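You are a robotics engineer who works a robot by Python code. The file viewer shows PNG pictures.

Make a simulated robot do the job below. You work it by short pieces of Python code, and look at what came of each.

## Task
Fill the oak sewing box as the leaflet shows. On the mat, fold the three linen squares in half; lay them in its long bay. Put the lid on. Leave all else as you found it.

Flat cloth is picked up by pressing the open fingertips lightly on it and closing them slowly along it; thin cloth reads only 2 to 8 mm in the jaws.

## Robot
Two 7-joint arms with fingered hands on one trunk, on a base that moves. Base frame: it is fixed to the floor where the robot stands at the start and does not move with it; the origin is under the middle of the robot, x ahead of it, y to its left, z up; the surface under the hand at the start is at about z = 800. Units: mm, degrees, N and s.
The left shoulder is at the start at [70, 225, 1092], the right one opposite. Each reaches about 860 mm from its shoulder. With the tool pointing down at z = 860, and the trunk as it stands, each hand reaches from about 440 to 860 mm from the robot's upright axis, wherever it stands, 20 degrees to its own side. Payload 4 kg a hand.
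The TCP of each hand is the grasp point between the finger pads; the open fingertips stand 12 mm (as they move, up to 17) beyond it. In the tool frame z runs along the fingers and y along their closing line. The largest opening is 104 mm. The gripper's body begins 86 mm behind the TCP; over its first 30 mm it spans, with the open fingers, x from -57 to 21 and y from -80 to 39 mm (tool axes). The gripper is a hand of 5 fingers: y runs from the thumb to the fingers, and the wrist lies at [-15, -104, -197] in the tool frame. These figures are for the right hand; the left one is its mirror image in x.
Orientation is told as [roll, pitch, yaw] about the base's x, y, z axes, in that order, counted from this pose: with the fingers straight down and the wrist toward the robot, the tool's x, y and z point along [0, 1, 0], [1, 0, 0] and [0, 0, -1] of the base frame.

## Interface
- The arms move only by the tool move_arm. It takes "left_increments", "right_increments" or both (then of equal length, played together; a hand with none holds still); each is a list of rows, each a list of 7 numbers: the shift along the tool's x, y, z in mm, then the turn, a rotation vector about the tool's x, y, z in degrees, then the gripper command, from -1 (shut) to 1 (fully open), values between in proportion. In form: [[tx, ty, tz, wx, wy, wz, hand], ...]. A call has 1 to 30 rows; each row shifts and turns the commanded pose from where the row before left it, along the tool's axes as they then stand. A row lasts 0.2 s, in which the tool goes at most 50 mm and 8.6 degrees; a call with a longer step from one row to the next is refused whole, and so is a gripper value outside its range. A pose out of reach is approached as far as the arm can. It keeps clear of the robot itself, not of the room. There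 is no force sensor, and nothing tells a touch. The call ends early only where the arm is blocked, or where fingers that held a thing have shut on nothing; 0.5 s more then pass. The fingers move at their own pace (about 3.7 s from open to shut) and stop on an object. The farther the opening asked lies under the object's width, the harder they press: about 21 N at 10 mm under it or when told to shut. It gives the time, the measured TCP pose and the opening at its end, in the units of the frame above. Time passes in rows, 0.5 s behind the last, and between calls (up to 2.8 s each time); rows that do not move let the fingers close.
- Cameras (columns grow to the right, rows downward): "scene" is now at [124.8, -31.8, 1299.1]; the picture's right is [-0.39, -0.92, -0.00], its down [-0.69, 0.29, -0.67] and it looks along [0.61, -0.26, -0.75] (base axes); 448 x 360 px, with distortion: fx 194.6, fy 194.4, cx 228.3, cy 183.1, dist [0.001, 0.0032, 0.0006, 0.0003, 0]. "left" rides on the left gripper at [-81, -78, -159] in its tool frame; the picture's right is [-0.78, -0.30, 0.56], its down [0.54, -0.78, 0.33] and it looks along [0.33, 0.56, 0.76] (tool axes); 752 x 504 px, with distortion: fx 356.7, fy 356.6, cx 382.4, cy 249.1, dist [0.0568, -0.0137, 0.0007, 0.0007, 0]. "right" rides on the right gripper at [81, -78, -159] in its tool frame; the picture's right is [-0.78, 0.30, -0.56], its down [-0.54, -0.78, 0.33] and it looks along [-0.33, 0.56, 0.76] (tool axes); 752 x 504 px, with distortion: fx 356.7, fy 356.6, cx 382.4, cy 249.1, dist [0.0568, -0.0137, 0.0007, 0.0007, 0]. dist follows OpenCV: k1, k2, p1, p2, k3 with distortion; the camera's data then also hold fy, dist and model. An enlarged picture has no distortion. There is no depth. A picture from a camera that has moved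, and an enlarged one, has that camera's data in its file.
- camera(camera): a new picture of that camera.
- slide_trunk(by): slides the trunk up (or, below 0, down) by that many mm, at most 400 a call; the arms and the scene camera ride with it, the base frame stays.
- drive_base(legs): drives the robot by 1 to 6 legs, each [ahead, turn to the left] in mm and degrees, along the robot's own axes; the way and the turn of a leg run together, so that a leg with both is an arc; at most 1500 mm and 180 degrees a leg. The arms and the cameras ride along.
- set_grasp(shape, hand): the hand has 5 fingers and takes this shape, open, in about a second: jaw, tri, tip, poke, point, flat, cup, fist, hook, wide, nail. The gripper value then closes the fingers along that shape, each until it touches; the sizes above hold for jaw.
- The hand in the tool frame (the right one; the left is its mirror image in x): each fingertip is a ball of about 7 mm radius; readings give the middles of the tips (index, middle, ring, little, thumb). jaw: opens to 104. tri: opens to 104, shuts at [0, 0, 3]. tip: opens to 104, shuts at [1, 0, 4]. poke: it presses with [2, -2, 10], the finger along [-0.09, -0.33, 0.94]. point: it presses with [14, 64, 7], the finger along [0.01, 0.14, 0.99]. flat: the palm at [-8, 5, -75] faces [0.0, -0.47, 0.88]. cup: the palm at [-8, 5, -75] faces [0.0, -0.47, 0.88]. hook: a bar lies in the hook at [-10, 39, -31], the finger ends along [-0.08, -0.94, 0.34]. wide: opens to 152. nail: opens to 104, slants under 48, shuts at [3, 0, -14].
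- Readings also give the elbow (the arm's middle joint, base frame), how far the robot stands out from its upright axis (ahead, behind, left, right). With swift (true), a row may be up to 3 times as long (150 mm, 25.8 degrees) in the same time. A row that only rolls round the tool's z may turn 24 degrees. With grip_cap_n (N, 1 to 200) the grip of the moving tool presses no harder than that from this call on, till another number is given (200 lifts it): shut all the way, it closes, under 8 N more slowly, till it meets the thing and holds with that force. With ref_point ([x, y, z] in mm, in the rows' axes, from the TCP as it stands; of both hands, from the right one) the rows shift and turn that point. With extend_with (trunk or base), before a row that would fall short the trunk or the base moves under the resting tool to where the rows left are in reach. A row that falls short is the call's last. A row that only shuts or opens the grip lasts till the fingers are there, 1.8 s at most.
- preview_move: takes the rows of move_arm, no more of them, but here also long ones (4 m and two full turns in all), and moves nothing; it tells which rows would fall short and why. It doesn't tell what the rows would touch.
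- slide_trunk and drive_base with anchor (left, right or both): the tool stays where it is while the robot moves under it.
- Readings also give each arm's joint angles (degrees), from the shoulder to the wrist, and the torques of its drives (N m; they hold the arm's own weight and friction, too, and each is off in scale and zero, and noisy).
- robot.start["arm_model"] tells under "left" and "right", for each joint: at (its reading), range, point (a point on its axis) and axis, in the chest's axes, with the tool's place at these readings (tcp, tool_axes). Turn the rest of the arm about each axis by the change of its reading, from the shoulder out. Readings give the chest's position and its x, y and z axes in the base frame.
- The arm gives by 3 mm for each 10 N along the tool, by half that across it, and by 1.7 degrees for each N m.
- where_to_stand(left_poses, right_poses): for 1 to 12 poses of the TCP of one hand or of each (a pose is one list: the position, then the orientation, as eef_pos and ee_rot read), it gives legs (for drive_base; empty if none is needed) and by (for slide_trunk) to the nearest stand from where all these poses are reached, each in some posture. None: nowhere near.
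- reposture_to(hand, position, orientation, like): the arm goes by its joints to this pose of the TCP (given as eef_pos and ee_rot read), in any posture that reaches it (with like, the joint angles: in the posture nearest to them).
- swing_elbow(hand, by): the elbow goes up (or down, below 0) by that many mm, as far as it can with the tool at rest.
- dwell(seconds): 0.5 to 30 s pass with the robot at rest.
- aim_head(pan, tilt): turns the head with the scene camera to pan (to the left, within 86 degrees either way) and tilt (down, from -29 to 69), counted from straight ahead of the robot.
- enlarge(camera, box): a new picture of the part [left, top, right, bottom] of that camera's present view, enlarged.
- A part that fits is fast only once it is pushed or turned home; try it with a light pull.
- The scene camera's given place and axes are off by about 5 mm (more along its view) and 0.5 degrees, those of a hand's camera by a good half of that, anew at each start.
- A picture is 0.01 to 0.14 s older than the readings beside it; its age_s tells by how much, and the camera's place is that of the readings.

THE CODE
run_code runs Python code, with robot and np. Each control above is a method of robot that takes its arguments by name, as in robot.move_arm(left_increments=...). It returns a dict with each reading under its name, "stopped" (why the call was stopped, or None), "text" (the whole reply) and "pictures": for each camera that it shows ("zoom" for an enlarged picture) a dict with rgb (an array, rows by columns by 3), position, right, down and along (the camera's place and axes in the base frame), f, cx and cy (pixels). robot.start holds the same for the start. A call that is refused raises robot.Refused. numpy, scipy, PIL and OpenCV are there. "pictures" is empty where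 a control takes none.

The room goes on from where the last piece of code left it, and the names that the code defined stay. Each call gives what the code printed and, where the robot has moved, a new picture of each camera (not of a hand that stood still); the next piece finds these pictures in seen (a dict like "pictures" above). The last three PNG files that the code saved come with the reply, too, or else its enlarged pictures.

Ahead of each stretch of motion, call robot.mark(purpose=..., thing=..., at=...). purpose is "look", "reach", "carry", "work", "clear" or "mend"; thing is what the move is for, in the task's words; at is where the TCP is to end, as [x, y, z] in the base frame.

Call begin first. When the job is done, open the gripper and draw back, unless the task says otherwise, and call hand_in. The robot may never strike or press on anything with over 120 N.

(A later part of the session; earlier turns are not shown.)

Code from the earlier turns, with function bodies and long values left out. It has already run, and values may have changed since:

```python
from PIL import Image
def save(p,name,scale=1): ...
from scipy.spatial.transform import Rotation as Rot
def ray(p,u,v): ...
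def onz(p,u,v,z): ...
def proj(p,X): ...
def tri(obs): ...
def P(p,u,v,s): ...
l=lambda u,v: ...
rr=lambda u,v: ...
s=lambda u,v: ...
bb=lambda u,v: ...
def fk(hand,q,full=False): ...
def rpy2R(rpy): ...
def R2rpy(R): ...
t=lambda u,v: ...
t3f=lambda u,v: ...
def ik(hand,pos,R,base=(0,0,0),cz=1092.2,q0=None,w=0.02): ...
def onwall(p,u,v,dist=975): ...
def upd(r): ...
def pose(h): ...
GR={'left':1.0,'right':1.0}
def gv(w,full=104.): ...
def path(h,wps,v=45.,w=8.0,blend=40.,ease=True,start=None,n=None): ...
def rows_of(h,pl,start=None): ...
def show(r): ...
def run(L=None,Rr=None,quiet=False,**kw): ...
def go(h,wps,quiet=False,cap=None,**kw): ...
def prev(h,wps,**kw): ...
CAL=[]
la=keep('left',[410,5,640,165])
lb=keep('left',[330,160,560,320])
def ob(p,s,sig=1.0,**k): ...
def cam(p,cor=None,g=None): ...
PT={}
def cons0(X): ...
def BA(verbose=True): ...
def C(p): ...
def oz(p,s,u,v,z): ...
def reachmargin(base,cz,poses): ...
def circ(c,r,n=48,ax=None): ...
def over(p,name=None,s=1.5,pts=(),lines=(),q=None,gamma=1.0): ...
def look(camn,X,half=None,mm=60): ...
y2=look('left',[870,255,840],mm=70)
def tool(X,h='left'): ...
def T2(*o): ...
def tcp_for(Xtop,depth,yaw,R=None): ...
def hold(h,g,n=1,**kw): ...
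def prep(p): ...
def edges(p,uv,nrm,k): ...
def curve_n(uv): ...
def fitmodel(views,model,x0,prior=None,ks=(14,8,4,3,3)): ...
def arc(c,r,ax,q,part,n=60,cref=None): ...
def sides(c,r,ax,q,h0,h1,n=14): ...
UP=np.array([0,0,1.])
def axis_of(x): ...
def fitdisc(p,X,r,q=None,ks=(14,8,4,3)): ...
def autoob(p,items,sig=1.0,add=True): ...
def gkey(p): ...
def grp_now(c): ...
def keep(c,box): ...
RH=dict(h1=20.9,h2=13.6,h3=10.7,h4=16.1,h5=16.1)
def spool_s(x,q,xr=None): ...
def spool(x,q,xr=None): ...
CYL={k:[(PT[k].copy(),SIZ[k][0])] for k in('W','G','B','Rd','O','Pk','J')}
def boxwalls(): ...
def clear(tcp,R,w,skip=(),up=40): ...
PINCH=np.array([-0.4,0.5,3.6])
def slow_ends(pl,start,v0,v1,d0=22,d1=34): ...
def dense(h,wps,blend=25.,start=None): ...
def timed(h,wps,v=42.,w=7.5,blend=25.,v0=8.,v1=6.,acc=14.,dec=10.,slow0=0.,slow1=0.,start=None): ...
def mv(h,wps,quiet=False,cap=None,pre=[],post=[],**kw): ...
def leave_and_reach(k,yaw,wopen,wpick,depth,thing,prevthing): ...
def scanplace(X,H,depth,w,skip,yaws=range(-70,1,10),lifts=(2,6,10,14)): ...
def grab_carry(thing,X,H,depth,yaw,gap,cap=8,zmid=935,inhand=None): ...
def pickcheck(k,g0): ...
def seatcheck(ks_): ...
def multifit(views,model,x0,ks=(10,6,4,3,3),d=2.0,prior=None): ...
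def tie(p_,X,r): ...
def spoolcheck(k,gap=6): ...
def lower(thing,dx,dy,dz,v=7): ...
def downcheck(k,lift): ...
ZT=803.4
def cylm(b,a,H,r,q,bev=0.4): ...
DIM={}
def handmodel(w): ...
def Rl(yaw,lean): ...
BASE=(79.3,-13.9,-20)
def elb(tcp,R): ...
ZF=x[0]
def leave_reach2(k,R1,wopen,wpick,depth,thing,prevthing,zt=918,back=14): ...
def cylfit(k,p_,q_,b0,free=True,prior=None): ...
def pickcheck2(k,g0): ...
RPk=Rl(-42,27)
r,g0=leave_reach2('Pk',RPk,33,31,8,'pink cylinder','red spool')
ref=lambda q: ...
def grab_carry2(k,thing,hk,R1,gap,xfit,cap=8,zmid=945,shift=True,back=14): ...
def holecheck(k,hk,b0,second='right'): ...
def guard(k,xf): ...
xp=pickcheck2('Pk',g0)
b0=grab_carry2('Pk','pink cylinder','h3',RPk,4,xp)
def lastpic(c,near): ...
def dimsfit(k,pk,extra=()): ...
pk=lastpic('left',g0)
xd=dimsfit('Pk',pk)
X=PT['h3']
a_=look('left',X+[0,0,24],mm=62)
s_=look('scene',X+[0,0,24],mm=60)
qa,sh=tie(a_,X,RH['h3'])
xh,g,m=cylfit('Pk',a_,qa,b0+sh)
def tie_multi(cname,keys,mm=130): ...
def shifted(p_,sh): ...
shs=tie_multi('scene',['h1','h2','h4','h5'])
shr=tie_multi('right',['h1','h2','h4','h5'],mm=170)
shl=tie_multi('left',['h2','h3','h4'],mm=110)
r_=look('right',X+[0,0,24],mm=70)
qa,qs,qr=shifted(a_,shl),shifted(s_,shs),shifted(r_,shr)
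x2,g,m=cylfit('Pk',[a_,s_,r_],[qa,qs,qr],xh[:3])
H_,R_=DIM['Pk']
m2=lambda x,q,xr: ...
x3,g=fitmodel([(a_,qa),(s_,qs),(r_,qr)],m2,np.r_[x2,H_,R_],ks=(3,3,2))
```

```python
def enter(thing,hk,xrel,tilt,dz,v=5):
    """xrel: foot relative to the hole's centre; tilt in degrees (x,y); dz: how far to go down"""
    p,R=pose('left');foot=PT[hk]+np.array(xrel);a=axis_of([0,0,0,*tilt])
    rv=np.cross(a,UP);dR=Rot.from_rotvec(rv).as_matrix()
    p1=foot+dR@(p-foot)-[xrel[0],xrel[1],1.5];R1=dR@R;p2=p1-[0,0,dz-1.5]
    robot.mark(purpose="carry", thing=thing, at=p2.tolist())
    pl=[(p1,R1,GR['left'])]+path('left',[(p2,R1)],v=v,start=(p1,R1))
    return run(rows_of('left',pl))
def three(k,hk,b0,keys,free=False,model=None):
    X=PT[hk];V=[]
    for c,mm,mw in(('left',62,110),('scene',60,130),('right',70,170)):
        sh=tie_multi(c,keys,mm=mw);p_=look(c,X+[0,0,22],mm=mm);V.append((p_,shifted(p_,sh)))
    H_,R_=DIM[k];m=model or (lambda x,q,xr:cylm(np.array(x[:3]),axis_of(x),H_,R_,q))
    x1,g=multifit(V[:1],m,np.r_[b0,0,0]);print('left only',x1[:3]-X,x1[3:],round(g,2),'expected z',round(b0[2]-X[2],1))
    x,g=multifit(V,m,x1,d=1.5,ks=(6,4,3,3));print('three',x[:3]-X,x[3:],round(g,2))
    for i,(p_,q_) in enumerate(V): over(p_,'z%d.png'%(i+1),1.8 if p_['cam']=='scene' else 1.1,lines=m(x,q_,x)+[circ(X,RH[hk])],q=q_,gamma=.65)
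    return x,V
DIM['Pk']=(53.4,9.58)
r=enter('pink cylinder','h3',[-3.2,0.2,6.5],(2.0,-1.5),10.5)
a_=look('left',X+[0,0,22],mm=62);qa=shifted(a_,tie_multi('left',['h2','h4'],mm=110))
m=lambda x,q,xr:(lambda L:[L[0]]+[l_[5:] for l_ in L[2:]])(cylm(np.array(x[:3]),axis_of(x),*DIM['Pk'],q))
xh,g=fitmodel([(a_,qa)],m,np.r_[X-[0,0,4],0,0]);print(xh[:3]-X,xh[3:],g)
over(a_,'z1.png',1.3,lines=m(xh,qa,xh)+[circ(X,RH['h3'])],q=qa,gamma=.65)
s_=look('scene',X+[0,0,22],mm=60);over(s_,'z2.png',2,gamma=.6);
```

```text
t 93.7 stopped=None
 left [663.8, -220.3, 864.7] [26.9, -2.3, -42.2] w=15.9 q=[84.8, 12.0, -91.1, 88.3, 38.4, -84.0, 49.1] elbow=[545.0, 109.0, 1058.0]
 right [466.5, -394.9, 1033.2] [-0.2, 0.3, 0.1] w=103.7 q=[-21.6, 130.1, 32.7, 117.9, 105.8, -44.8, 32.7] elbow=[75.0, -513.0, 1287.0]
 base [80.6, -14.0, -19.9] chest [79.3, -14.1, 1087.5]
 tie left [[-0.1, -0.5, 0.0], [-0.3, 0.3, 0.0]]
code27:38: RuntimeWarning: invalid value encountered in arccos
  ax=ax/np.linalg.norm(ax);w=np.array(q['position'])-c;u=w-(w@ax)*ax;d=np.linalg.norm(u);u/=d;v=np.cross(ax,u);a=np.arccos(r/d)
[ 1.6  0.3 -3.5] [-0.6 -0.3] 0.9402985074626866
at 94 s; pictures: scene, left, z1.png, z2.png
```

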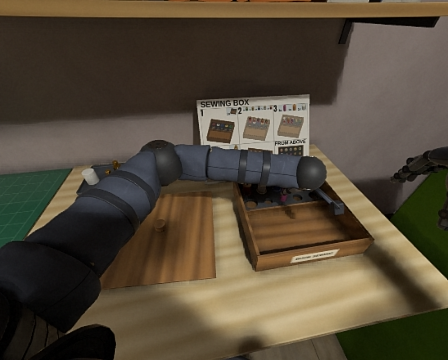

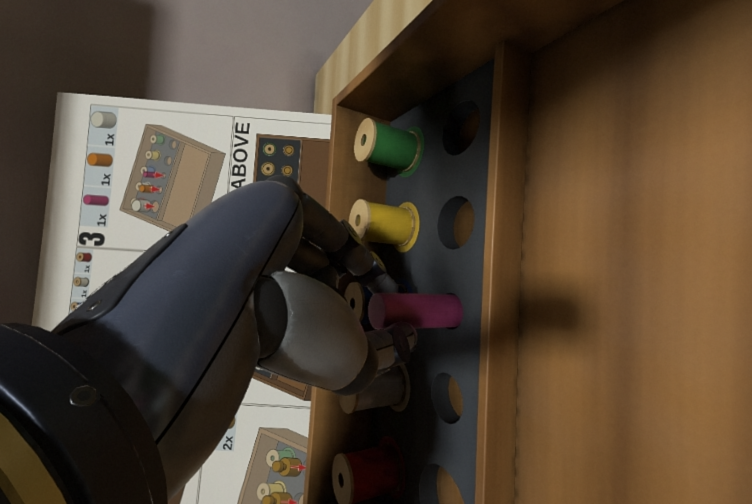

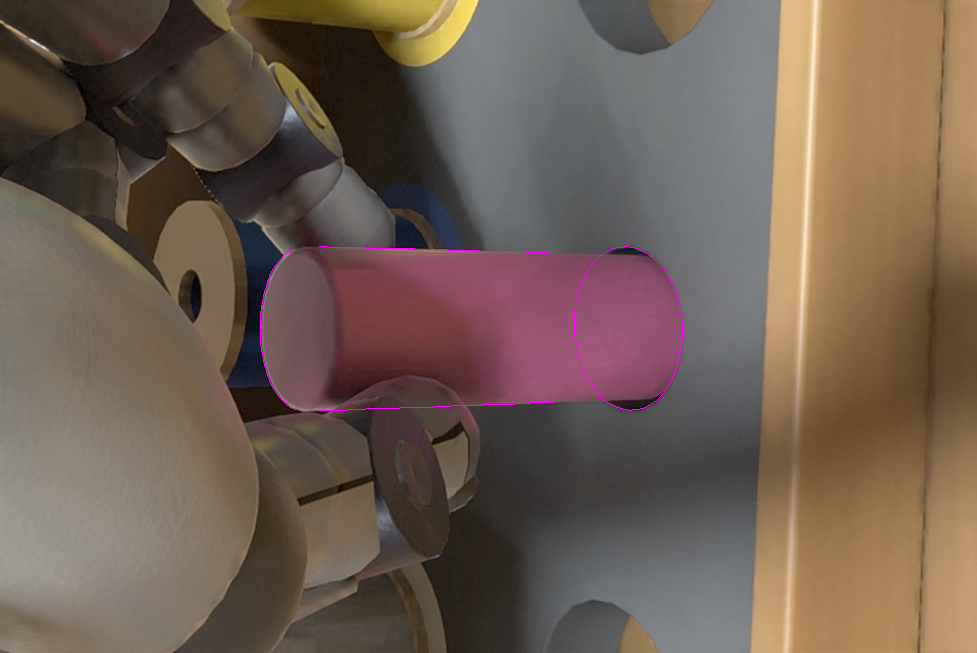

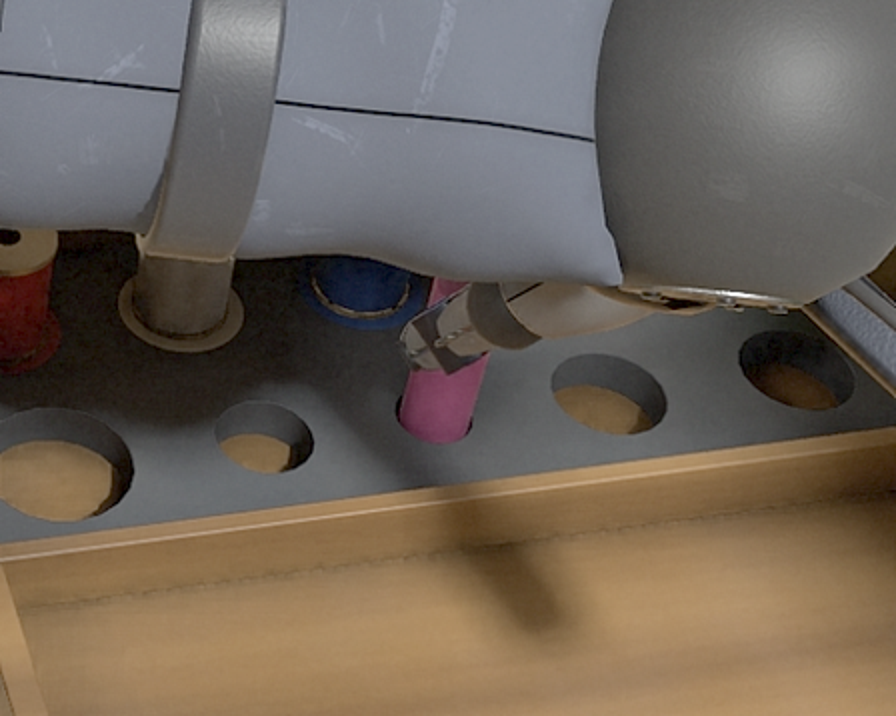

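```python
def down(thing,dz,v=5):
    p,R=pose('left');robot.mark(purpose="carry", thing=thing, at=(p-[0,0,dz]).tolist())
    return go('left',[(p-[0,0,dz],None)],v=v,quiet=True)
down('pink cylinder',8.3)
CYL['Pk']=[(np.r_[PT['h3'][:2],ZF+53.4],9.6)]
RO=Rl(-46,28);print(clear(tcp_for(PT['O'],9,0,RO),RO,36,('O',)))
PT['O'][2]=ZT+DIM['O'][0]
r,g0=leave_reach2('O',RO,28,36,9,'orange cylinder','pink cylinder')
xp=pickcheck2('O',g0)
s_=look('right',PT['h3']+[0,0,20],mm=110);over(s_,'z2.png',1.2,lines=cylm(np.r_[PT['h3'][:2],ZF],UP,*DIM['Pk'],C(s_)),gamma=.8);
```

```text
(10.4, 'wall', 18)
t 101.3 stopped=None
 left [885.0, 296.9, 845.6] [28.0, 0.1, -45.8] w=34.3 q=[80.8, 67.0, -88.3, 67.0, 82.3, -37.7, -31.6] elbow=[460.0, 402.0, 1068.0]
 right [466.6, -394.6, 1033.3] [-0.2, 0.3, 0.1] w=103.7 q=[-21.9, 130.1, 32.3, 118.2, 105.2, -44.3, 33.1] elbow=[76.0, -513.0, 1290.0]
 base [80.6, -14.0, -19.9] chest [79.4, -13.9, 1091.1]
O [887.5 297.  802.   -0.   -0.1] 0.94 axis at pinch height in tool [0.1 1.7 3.8]
at 101 s; pictures: scene, left, z1.png, z2.png
```

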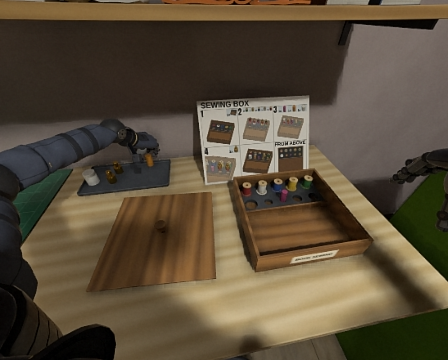

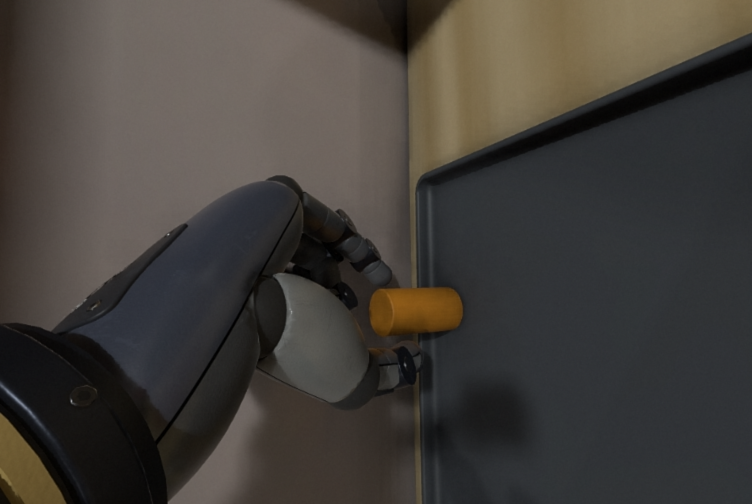

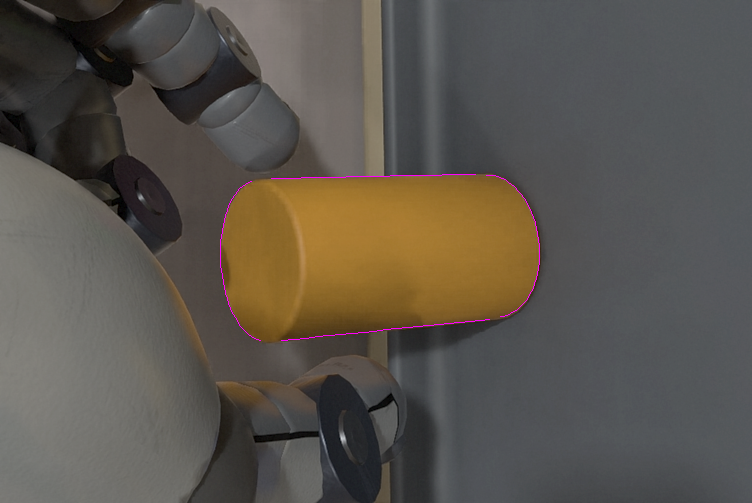

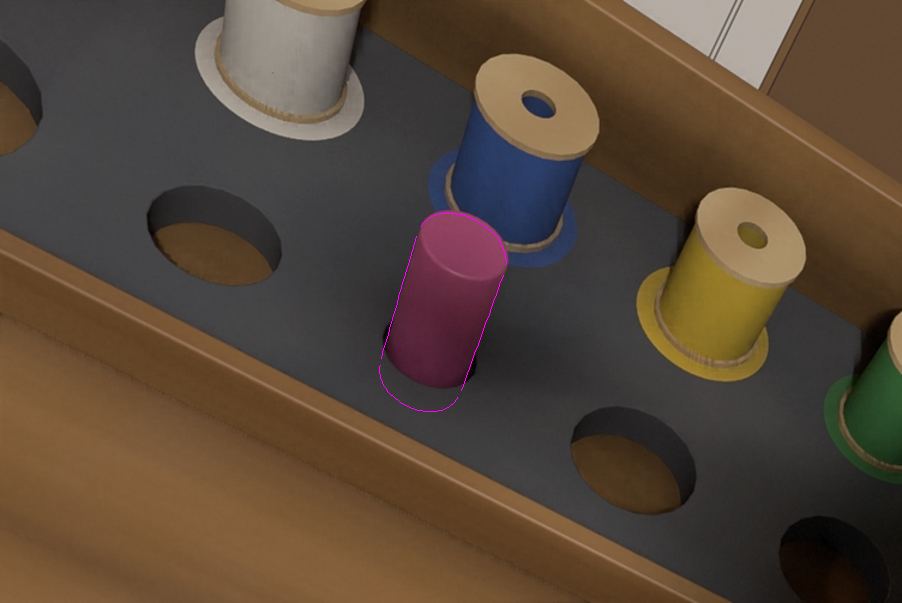

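```python
pk=lastpic('left',g0);xd=dimsfit('O',pk);xd=dimsfit('O',pk,(y2,la))
guard('O',xp)
b0=grab_carry2('O','orange cylinder','h2',Rl(-42,28),4,xp)
xh,V=three('O','h2',b0,['h1','h4','h5'])
```

```text
dims O [886.1, 296.54, 47.49, 12.46] 0.96
dims O [887.4, 297.09, 48.15, 12.5] 0.79
width 20.8 depth 9.30303982965961
t 107.4 stopped=None
 left [654.3, -171.8, 867.9] [27.7, 0.1, -42.0] w=20.8 q=[87.3, 19.1, -93.2, 97.6, 42.0, -86.2, 50.3] elbow=[551.0, 149.0, 1071.0]
 right [466.6, -394.9, 1033.3] [-0.2, 0.3, 0.1] w=103.7 q=[-21.6, 130.1, 32.7, 117.8, 105.9, -44.9, 32.6] elbow=[75.0, -513.0, 1286.0]
 base [80.6, -14.0, -19.9] chest [79.3, -14.1, 1086.8]
 tie left [[0.0, 0.4, 0.0]]
 tie scene [[-0.4, 0.3, 0.0], [-0.5, 0.3, 0.0]]
 tie right [[0.5, 0.1, 0.0], [0.0, -0.1, 0.0], [0.0, -0.2, 0.0]]
left only [ 0.2 -0.6  3.8] [ 0.6 -0.2] 0.93 expected z 3.7
three [-0.2 -0.7  4.6] [-1.1 -0.7] 0.84
at 107 s; pictures: scene, left, z1.png, z2.png, z3.png
```

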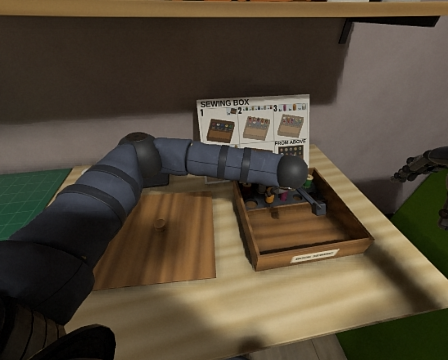

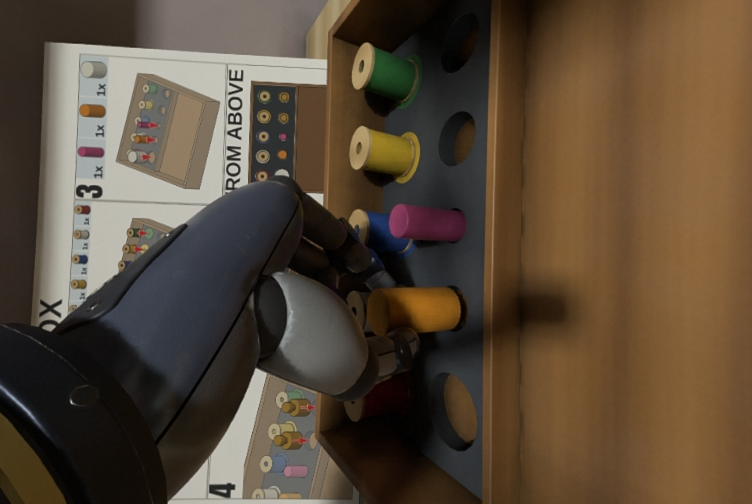

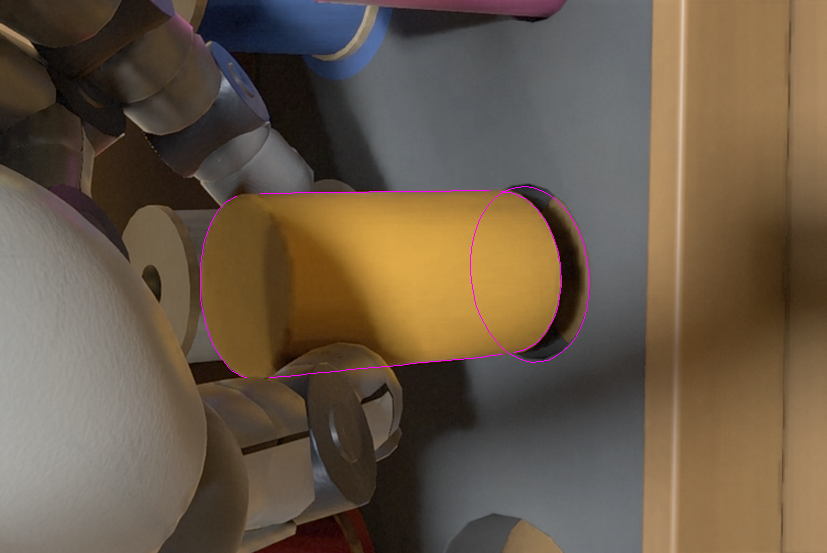

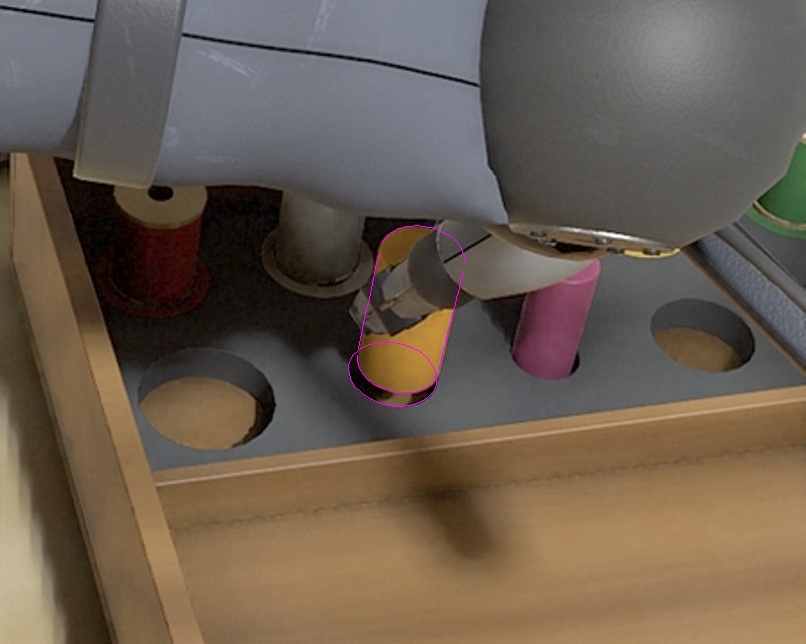

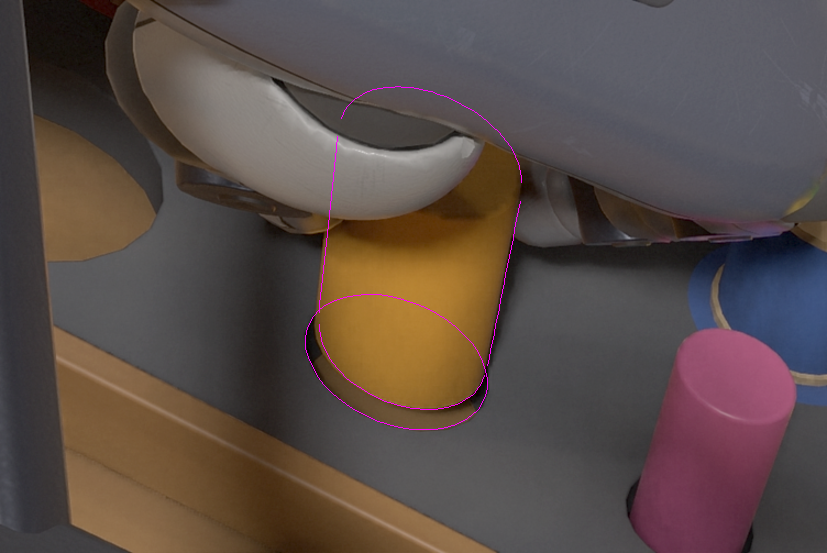

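```python
r=enter('orange cylinder','h2',[-0.3,-0.65,4.4],(0,-0.3),16.8)
X=PT['h2'];a_=look('left',X+[0,0,22],mm=62)
over(a_,'z1.png',1.2,lines=cylm(np.r_[X[:2],ZF+0.8],UP,*DIM['O'],C(a_))+[circ(X,RH['h2'])],gamma=.65)
CYL['O']=[(np.r_[PT['h2'][:2],ZF+48],12.5)]
for dep in (9,17): print(dep,[(y,clear(tcp_for(PT['J'],dep,y),rpy2R([0,0,y]),54,('J',))) for y in(-30,-15,0,15,30)])
```

```text
t 109.0 stopped=None
 left [654.7, -170.6, 851.9] [27.7, 0.1, -42.0] w=20.8 q=[85.7, 19.2, -94.0, 97.4, 40.2, -85.2, 51.0] elbow=[551.0, 149.0, 1062.0]
 right [466.5, -395.0, 1033.2] [-0.2, 0.3, 0.1] w=103.7 q=[-21.6, 130.1, 32.7, 117.8, 105.9, -44.9, 32.6] elbow=[75.0, -513.0, 1286.0]
 base [80.6, -14.0, -19.9] chest [79.3, -14.2, 1086.8]
9 [(-30, (39.0, 'W2', 2)), (-15, (45.6, 'W2', 2)), (0, (54.6, 'W2', 2)), (15, (52.9, 'W1', 7)), (30, (44.1, 'W1', 7))]
17 [(-30, (35.7, 'W2', 2)), (-15, (42.7, 'W2', 2)), (0, (52.2, 'W2', 2)), (15, (51.9, 'W1', 7)), (30, (42.9, 'W1', 7))]
at 109 s; pictures: scene, left, z1.png
```

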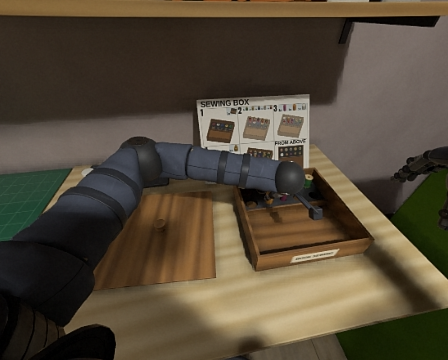

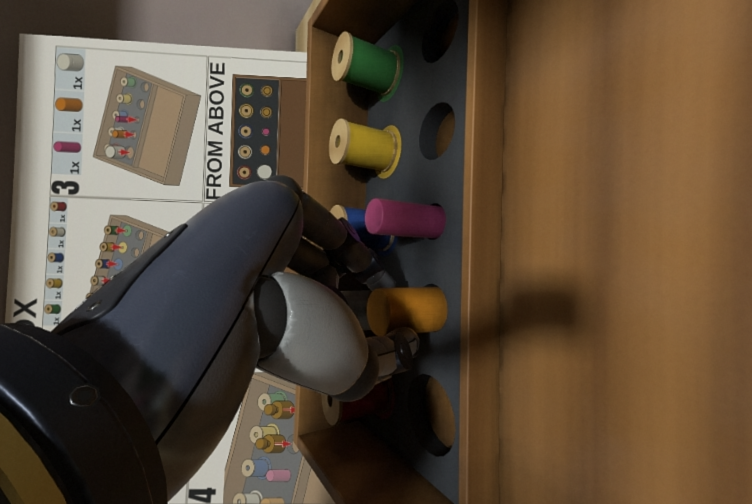

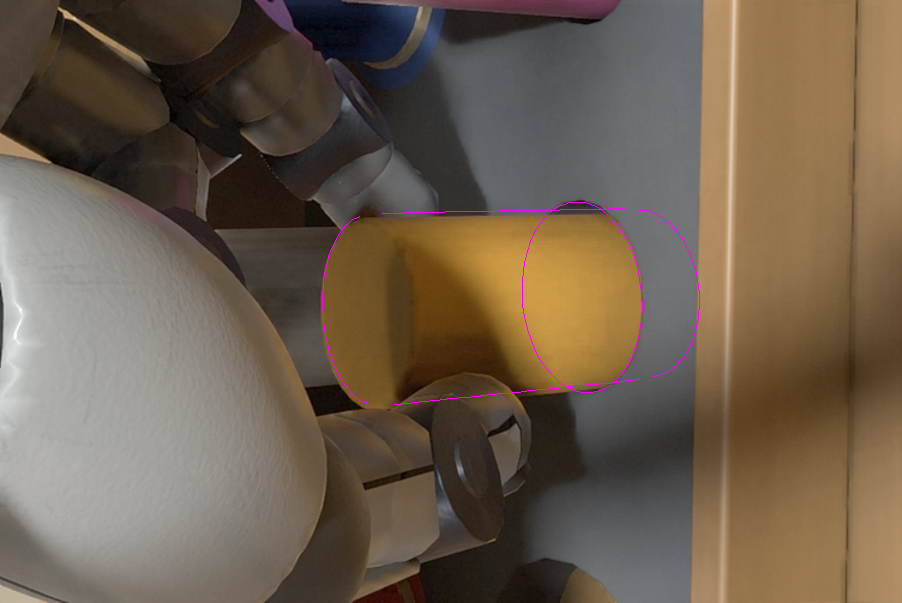

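```python
RJ=rpy2R([0,0,-15]);print(clear(tcp_for(PT['J'],15,0,RJ),RJ,54,()))
r,g0=leave_reach2('J',RJ,33,54,15,'white jar','orange cylinder',back=0)
xp=pickcheck2('J',g0)
pk=lastpic('left',g0);sj=look('scene',PT['J']-[0,0,20],mm=70);xd=dimsfit('J',pk,(sj,lb))
over(sj,'z3.png',2,lines=cylm(np.r_[xd[:2],ZT],UP,xd[2],xd[3],C(sj)))
s_=look('right',PT['h2']+[0,0,20],mm=110);over(s_,'z2.png',1.0,lines=cylm(np.r_[PT['h2'][:2],ZF],UP,*DIM['O'],C(s_)),gamma=.8);
```

```text
(6.2, 'J', 0)
t 115.3 stopped=None
 left [774.7, 481.6, 841.6] [-0.2, -0.1, -15.2] w=52.9 q=[70.8, 85.6, -78.3, 59.0, 110.3, -49.3, -29.7] elbow=[375.0, 467.0, 1077.0]
 right [466.6, -394.6, 1033.2] [-0.2, 0.3, 0.1] w=103.7 q=[-21.6, 130.1, 32.7, 117.9, 105.8, -44.8, 32.7] elbow=[75.0, -513.0, 1287.0]
 base [80.6, -14.0, -19.9] chest [79.3, -13.8, 1087.4]
J [774.  481.  802.6  -1.2  -0.7] 0.88 axis at pinch height in tool [-0.7 -0.6  3.6]
dims J [773.82, 481.87, 49.74, 20.08] 0.89
at 115 s; pictures: scene, left, z1.png, z3.png, z2.png
```

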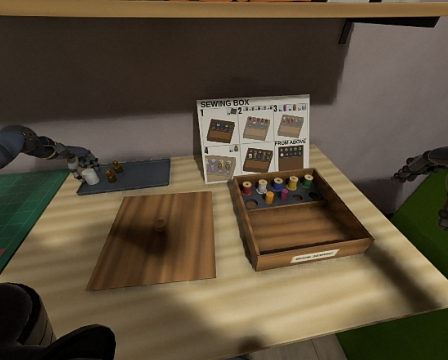

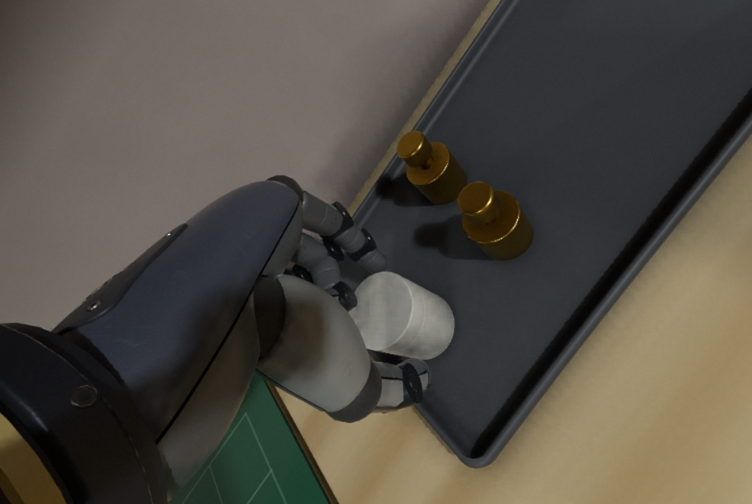

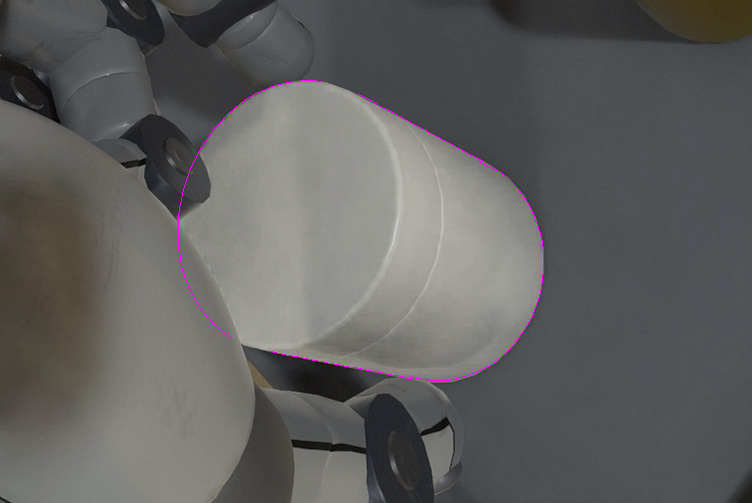

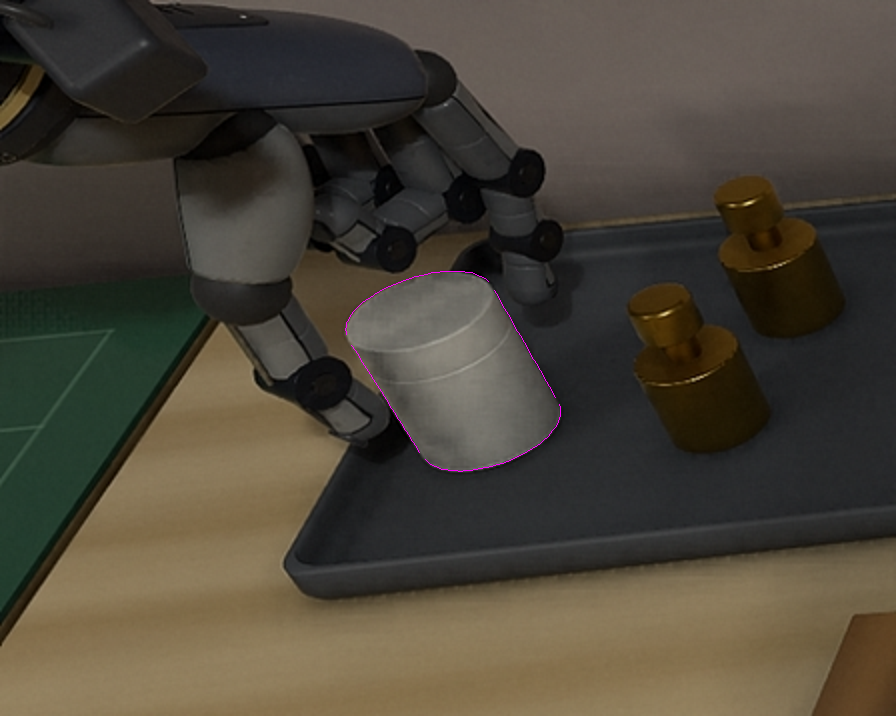

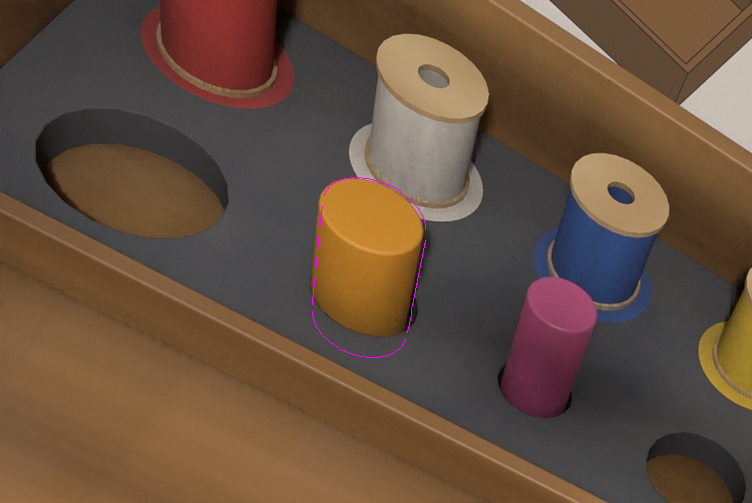

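```python
DIM['J']=(49.9,20.05);PT['J']=np.r_[xd[:2],ZT+49.9]
def weightm(b,a,q,Hb=31,Rb=15,Ht=51,Rk=8.6,Hk=12):
    t=b+Ht*a;s=b+Hb*a
    return [arc(t-.7*a,Rk-.4,a,q,'far',50),arc(b+.4*a,Rb-.25,a,q,'near',80),arc(s-.3*a,Rb-.2,a,q,'near',80),arc(t-(Hk-.7)*a,Rk-.4,a,q,'near',40)]+sides(b,Rb,a,q,3,Hb-3,14)+sides(b,Rk,a,q,Ht-Hk+2,Ht-2,6)
wv=look('left',(PT['W1']+PT['W2'])/2-[0,0,25],mm=75);ws=look('scene',(PT['W1']+PT['W2'])/2-[0,0,25],mm=70)
V=[(p_,C(p_)) for p_ in (wv,ws)]
m=lambda x,q,xr:weightm(np.r_[x[:2],ZT],UP,q,*x[4:])+weightm(np.r_[x[2:4],ZT],UP,q,*x[4:])
xw,g=fitmodel(V,m,np.r_[PT['W1'][:2],PT['W2'][:2],31,15,51,8.6,12],ks=(10,6,4,3));print(np.round(xw,2).tolist(),g)
over(wv,'z1.png',1.3,lines=m(xw,V[0][1],xw),gamma=.7)
guard('J',xp)
b0=grab_carry2('J','white jar','h1',RJ,4,xp,cap=10,back=0)
import shutil;shutil.copy('z1.png','w.png')
X=PT['h1'];V=[]
for c,mm in(('left',62),('scene',60),('right',70)):
    sh=tie_multi(c,['h4','h5'],mm=90) if c!='left' else None
    p_=look(c,X+[0,0,22],mm=mm)
    V.append((p_,shifted(p_,sh) if sh is not None else tie(p_,X,21.0)[0]))
m=lambda x,q,xr:cylm(np.array(x[:3]),axis_of(x),*DIM['J'],q)
x1,g=multifit(V[:1],m,np.r_[b0,0,0]);print('left only',x1[:3]-X,x1[3:],round(g,2),'expected z',round(b0[2]-X[2],1))
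xh,g=multifit(V,m,x1,d=1.5,ks=(6,4,3,3));print('three',xh[:3]-X,xh[3:],round(g,2))
for i,(p_,q_) in enumerate(V): over(p_,'z%d.png'%(i+1),1.8 if p_['cam']=='scene' else 1.1,lines=m(xh,q_,xh)+[circ(X,21)],q=q_,gamma=.75)
```

```text
[776.94, 409.12, 834.84, 408.29, 30.09, 14.78, 52.2, 8.97, 12.94] 0.8470948012232415
width 35.4 depth 15.297703661866763
t 121.8 stopped=None
 left [646.1, -111.9, 864.8] [0.0, 0.0, -15.2] w=35.1 q=[79.6, 34.6, -81.4, 108.1, 46.7, -86.6, 76.7] elbow=[542.0, 239.0, 1037.0]
 right [466.7, -394.7, 1033.2] [-0.2, 0.3, 0.1] w=103.7 q=[-21.5, 130.1, 32.9, 117.6, 106.3, -45.1, 32.3] elbow=[75.0, -513.0, 1284.0]
 base [80.6, -14.0, -19.9] chest [79.4, -13.9, 1084.7]
 target left [ 0.1 -0.3  0. ] 20.73 0.76
 tie scene [[-0.6, 0.3, 0.0], [-0.8, 0.5, 0.0]]
 tie right [[-0.1, -0.2, 0.0], [-0.2, -0.3, 0.0]]
left only [-0.2  0.5  5.1] [-0.3  0.1] 0.89 expected z 4.5
three [-0.5  0.2  6.2] [-0.9 -0.2] 0.9
at 122 s; pictures: scene, left, z1.png, z2.png, z3.png
```

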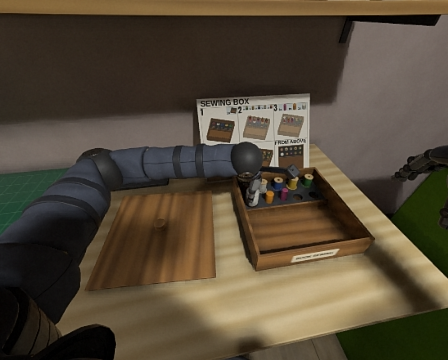

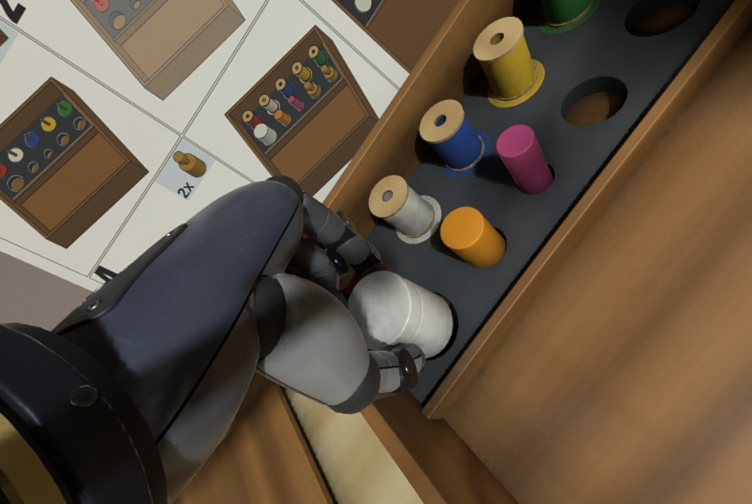

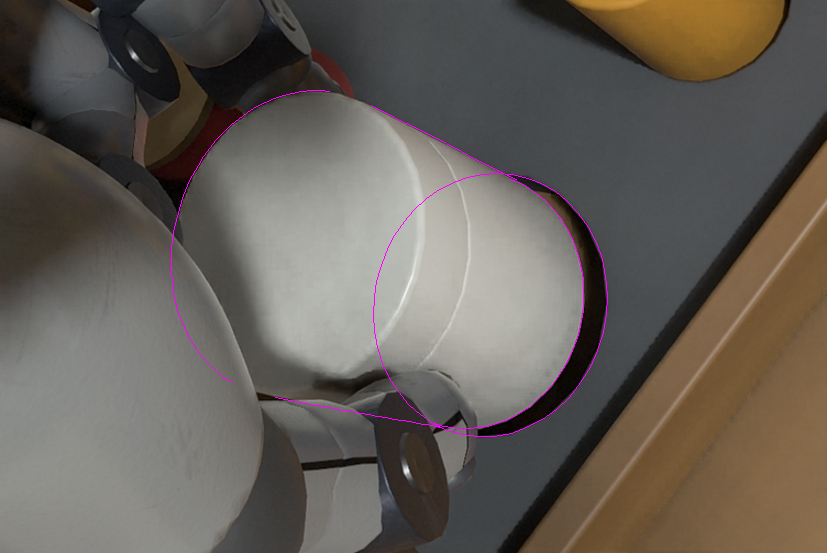

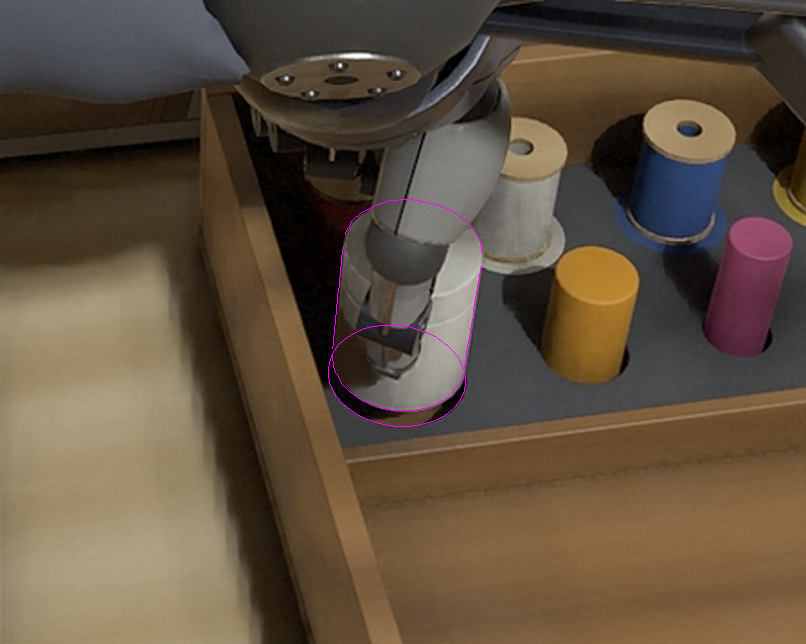

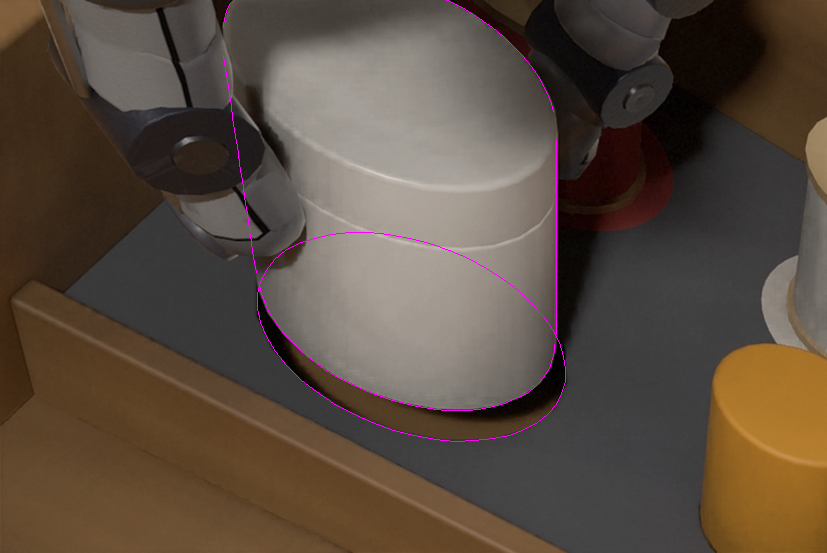

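```python
p,R=pose('left');print(clear(p-[0,0,17.5],R,46,('J',)))
r=enter('white jar','h1',[-0.4,0.3,5.8],(-0.3,0),17.5)
a_=look('right',X+[0,0,20],mm=70)
over(a_,'z1.png',1.2,lines=cylm(np.r_[X[:2],ZF+1.5],UP,*DIM['J'],C(a_))+[circ(X,RH['h1'])],gamma=.75)
CYL['J']=[(np.r_[PT['h1'][:2],ZF+50],20)]
WD=xw[4:];PT['W1']=np.r_[xw[:2],ZT+WD[2]];PT['W2']=np.r_[xw[2:4],ZT+WD[2]]
for k in('W1','W2'): DIM[k]=(WD[2],WD[1]);CYL[k]=[(PT[k].copy(),9),(PT[k]-[0,0,22],14.8)]
for hk in('h4','h5'):
    print(hk,[(y,clear(tcp_for([*PT[hk][:2],ZF+52.2+1],6.5,y),rpy2R([0,0,y]),26,('W1','W2'))) for y in(-50,-40,-30,-20,-10)])
print([(y,elb(tcp_for([*PT['h5'][:2],880],6.5,y),rpy2R([0,0,y]))) for y in(-50,-40,-30,-20,-10)])
print(np.array(Image.open('w.png')).shape);shutil.copy('w.png','z2.png')
```

```text
(6.0, 'Rd', 2)
t 123.4 stopped=None
 left [646.8, -112.2, 847.4] [0.0, 0.0, -15.2] w=35.1 q=[77.8, 34.6, -82.2, 107.6, 44.7, -85.2, 77.1] elbow=[541.0, 240.0, 1028.0]
 right [466.6, -394.8, 1033.2] [-0.2, 0.3, 0.1] w=103.7 q=[-21.5, 130.1, 32.9, 117.6, 106.3, -45.1, 32.3] elbow=[75.0, -513.0, 1284.0]
 base [80.6, -14.0, -19.9] chest [79.3, -14.0, 1084.7]
h4 [(-50, (13.0, 'Pk', 10)), (-40, (16.9, 'Pk', 10)), (-30, (15.9, 'Y', 2)), (-20, (11.7, 'Y', 2)), (-10, (8.2, 'Y', 2))]
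h5 [(-50, (-1.9, 'box', 2)), (-40, (0.7, 'box', 2)), (-30, (4.1, 'box', 2)), (-20, (8.0, 'box', 2)), (-10, (8.8, 'G', 2))]
[(-50, 57), (-40, 58), (-30, 57), (-20, 55), (-10, 51)]
(653, 977, 3)
at 123 s; pictures: scene, left, z1.png, z2.png
```

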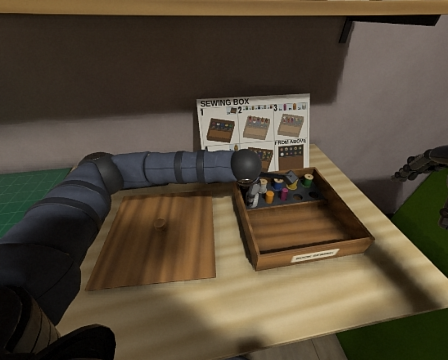

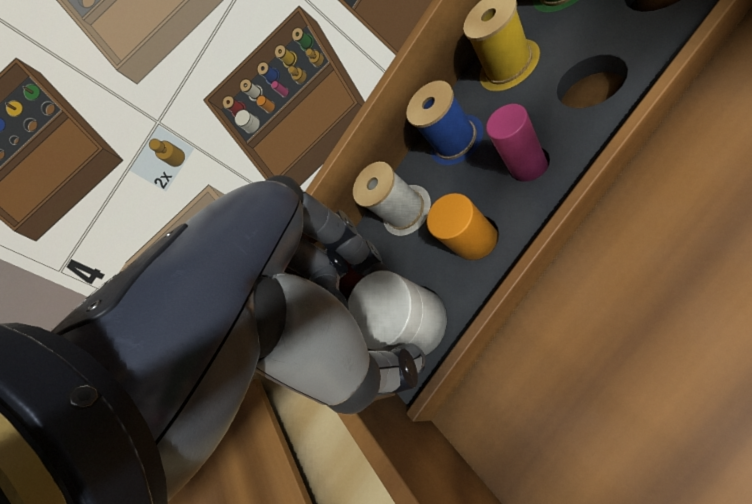

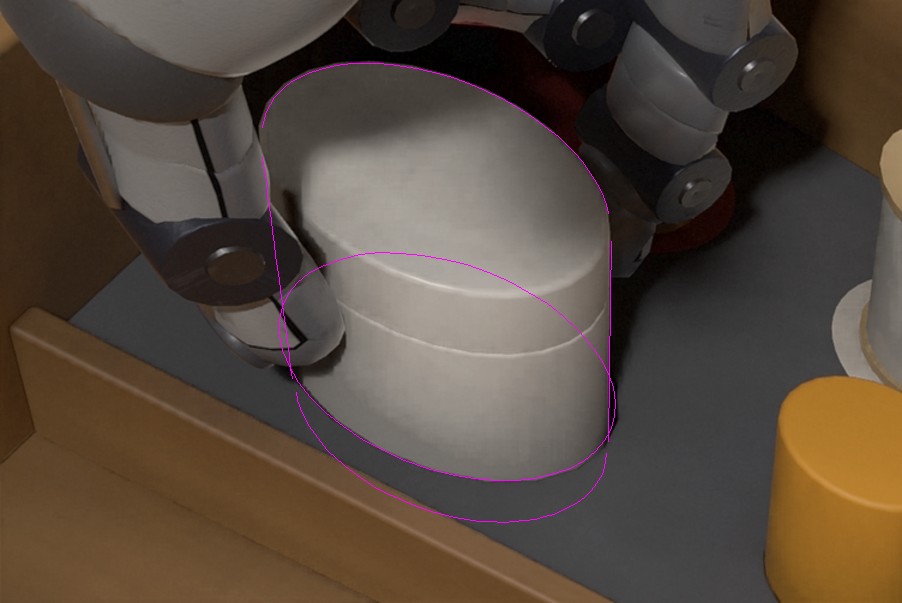

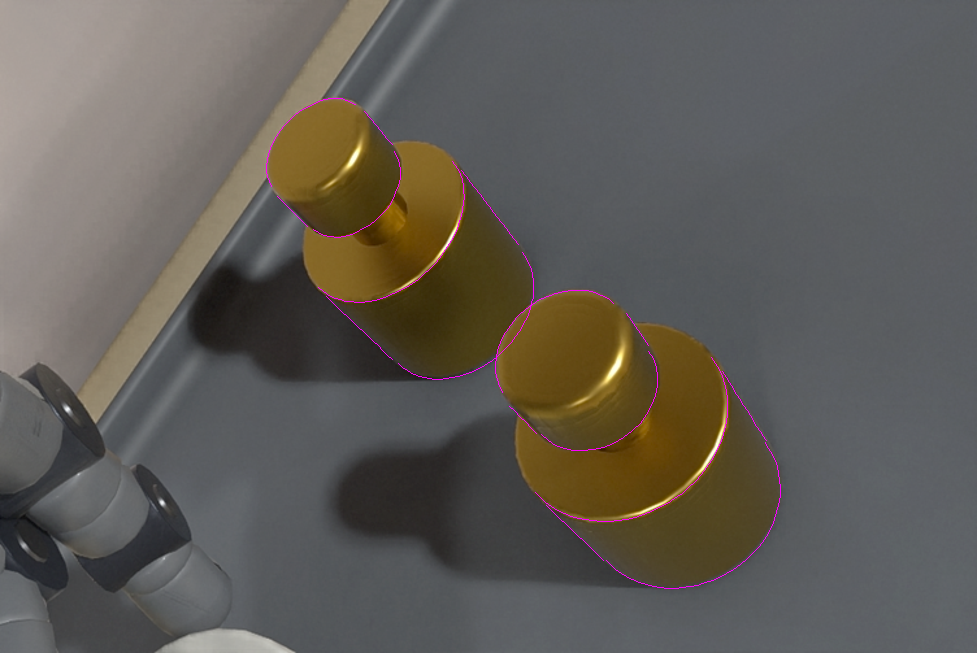

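```python
RW=rpy2R([0,0,-18]);print(clear(tcp_for(PT['W1'],7,0,RW),RW,32,('W1',)))
print(ik('left',tcp_for([*PT['h5'][:2],880],7,-18),RW,base=BASE,cz=1088,q0=[82.6,-3.4,-72.4,43.7,53.7,-64.6,31.1]))
r,g0=leave_reach2('W1',RW,45,32,7,'brass weight','white jar',back=0)
wm=lambda x,q,xr=None:weightm(np.array(x[:3]),axis_of(x),q,*WD)
def pickW(k,g0):
    y3=look('left',g0-[0,0,18],mm=62);q=C(y3)
    x,g=multifit([(y3,q)],wm,np.r_[PT[k][:2],ZT,0,0],prior=lambda x:[x[3]*5,x[4]*5,(x[2]-ZT)*3]);p,R=pose('left')
    pin=p+R@PINCH;print(k,x,round(g,2),'axis at pinch height in tool',tool([x[0],x[1],pin[2]]))
    over(y3,'z1.png',1.0,lines=wm(x,q),gamma=0.7);return x
xp=pickW('W1',g0)
s_=look('right',PT['h1']+[0,0,20],mm=110);over(s_,'z2.png',1.0,lines=cylm(np.r_[PT['h1'][:2],ZF],UP,*DIM['J'],C(s_)),gamma=.8);
```

```text
(13.0, 'W2', 2)
(array([ 81.3,  -5.5, -76.4,  55. ,  42.2, -78.4,  62. ]), np.float64(0.01008798433150334))
t 129.5 stopped=None
 left [774.5, 410.1, 852.5] [-0.2, 0.3, -17.7] w=32.1 q=[64.7, 86.1, -69.9, 72.3, 99.6, -48.9, -15.7] elbow=[372.0, 468.0, 1080.0]
 right [466.6, -394.6, 1033.2] [-0.2, 0.3, 0.1] w=103.7 q=[-21.9, 130.1, 32.4, 118.2, 105.1, -44.3, 33.2] elbow=[76.0, -514.0, 1290.0]
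 base [80.6, -14.0, -19.9] chest [79.4, -13.8, 1091.5]
W1 [777.6 409.8 801.9   0.   -0.2] 0.82 axis at pinch height in tool [0.7 3.1 3.6]
at 130 s; pictures: scene, left, z1.png, z2.png
```

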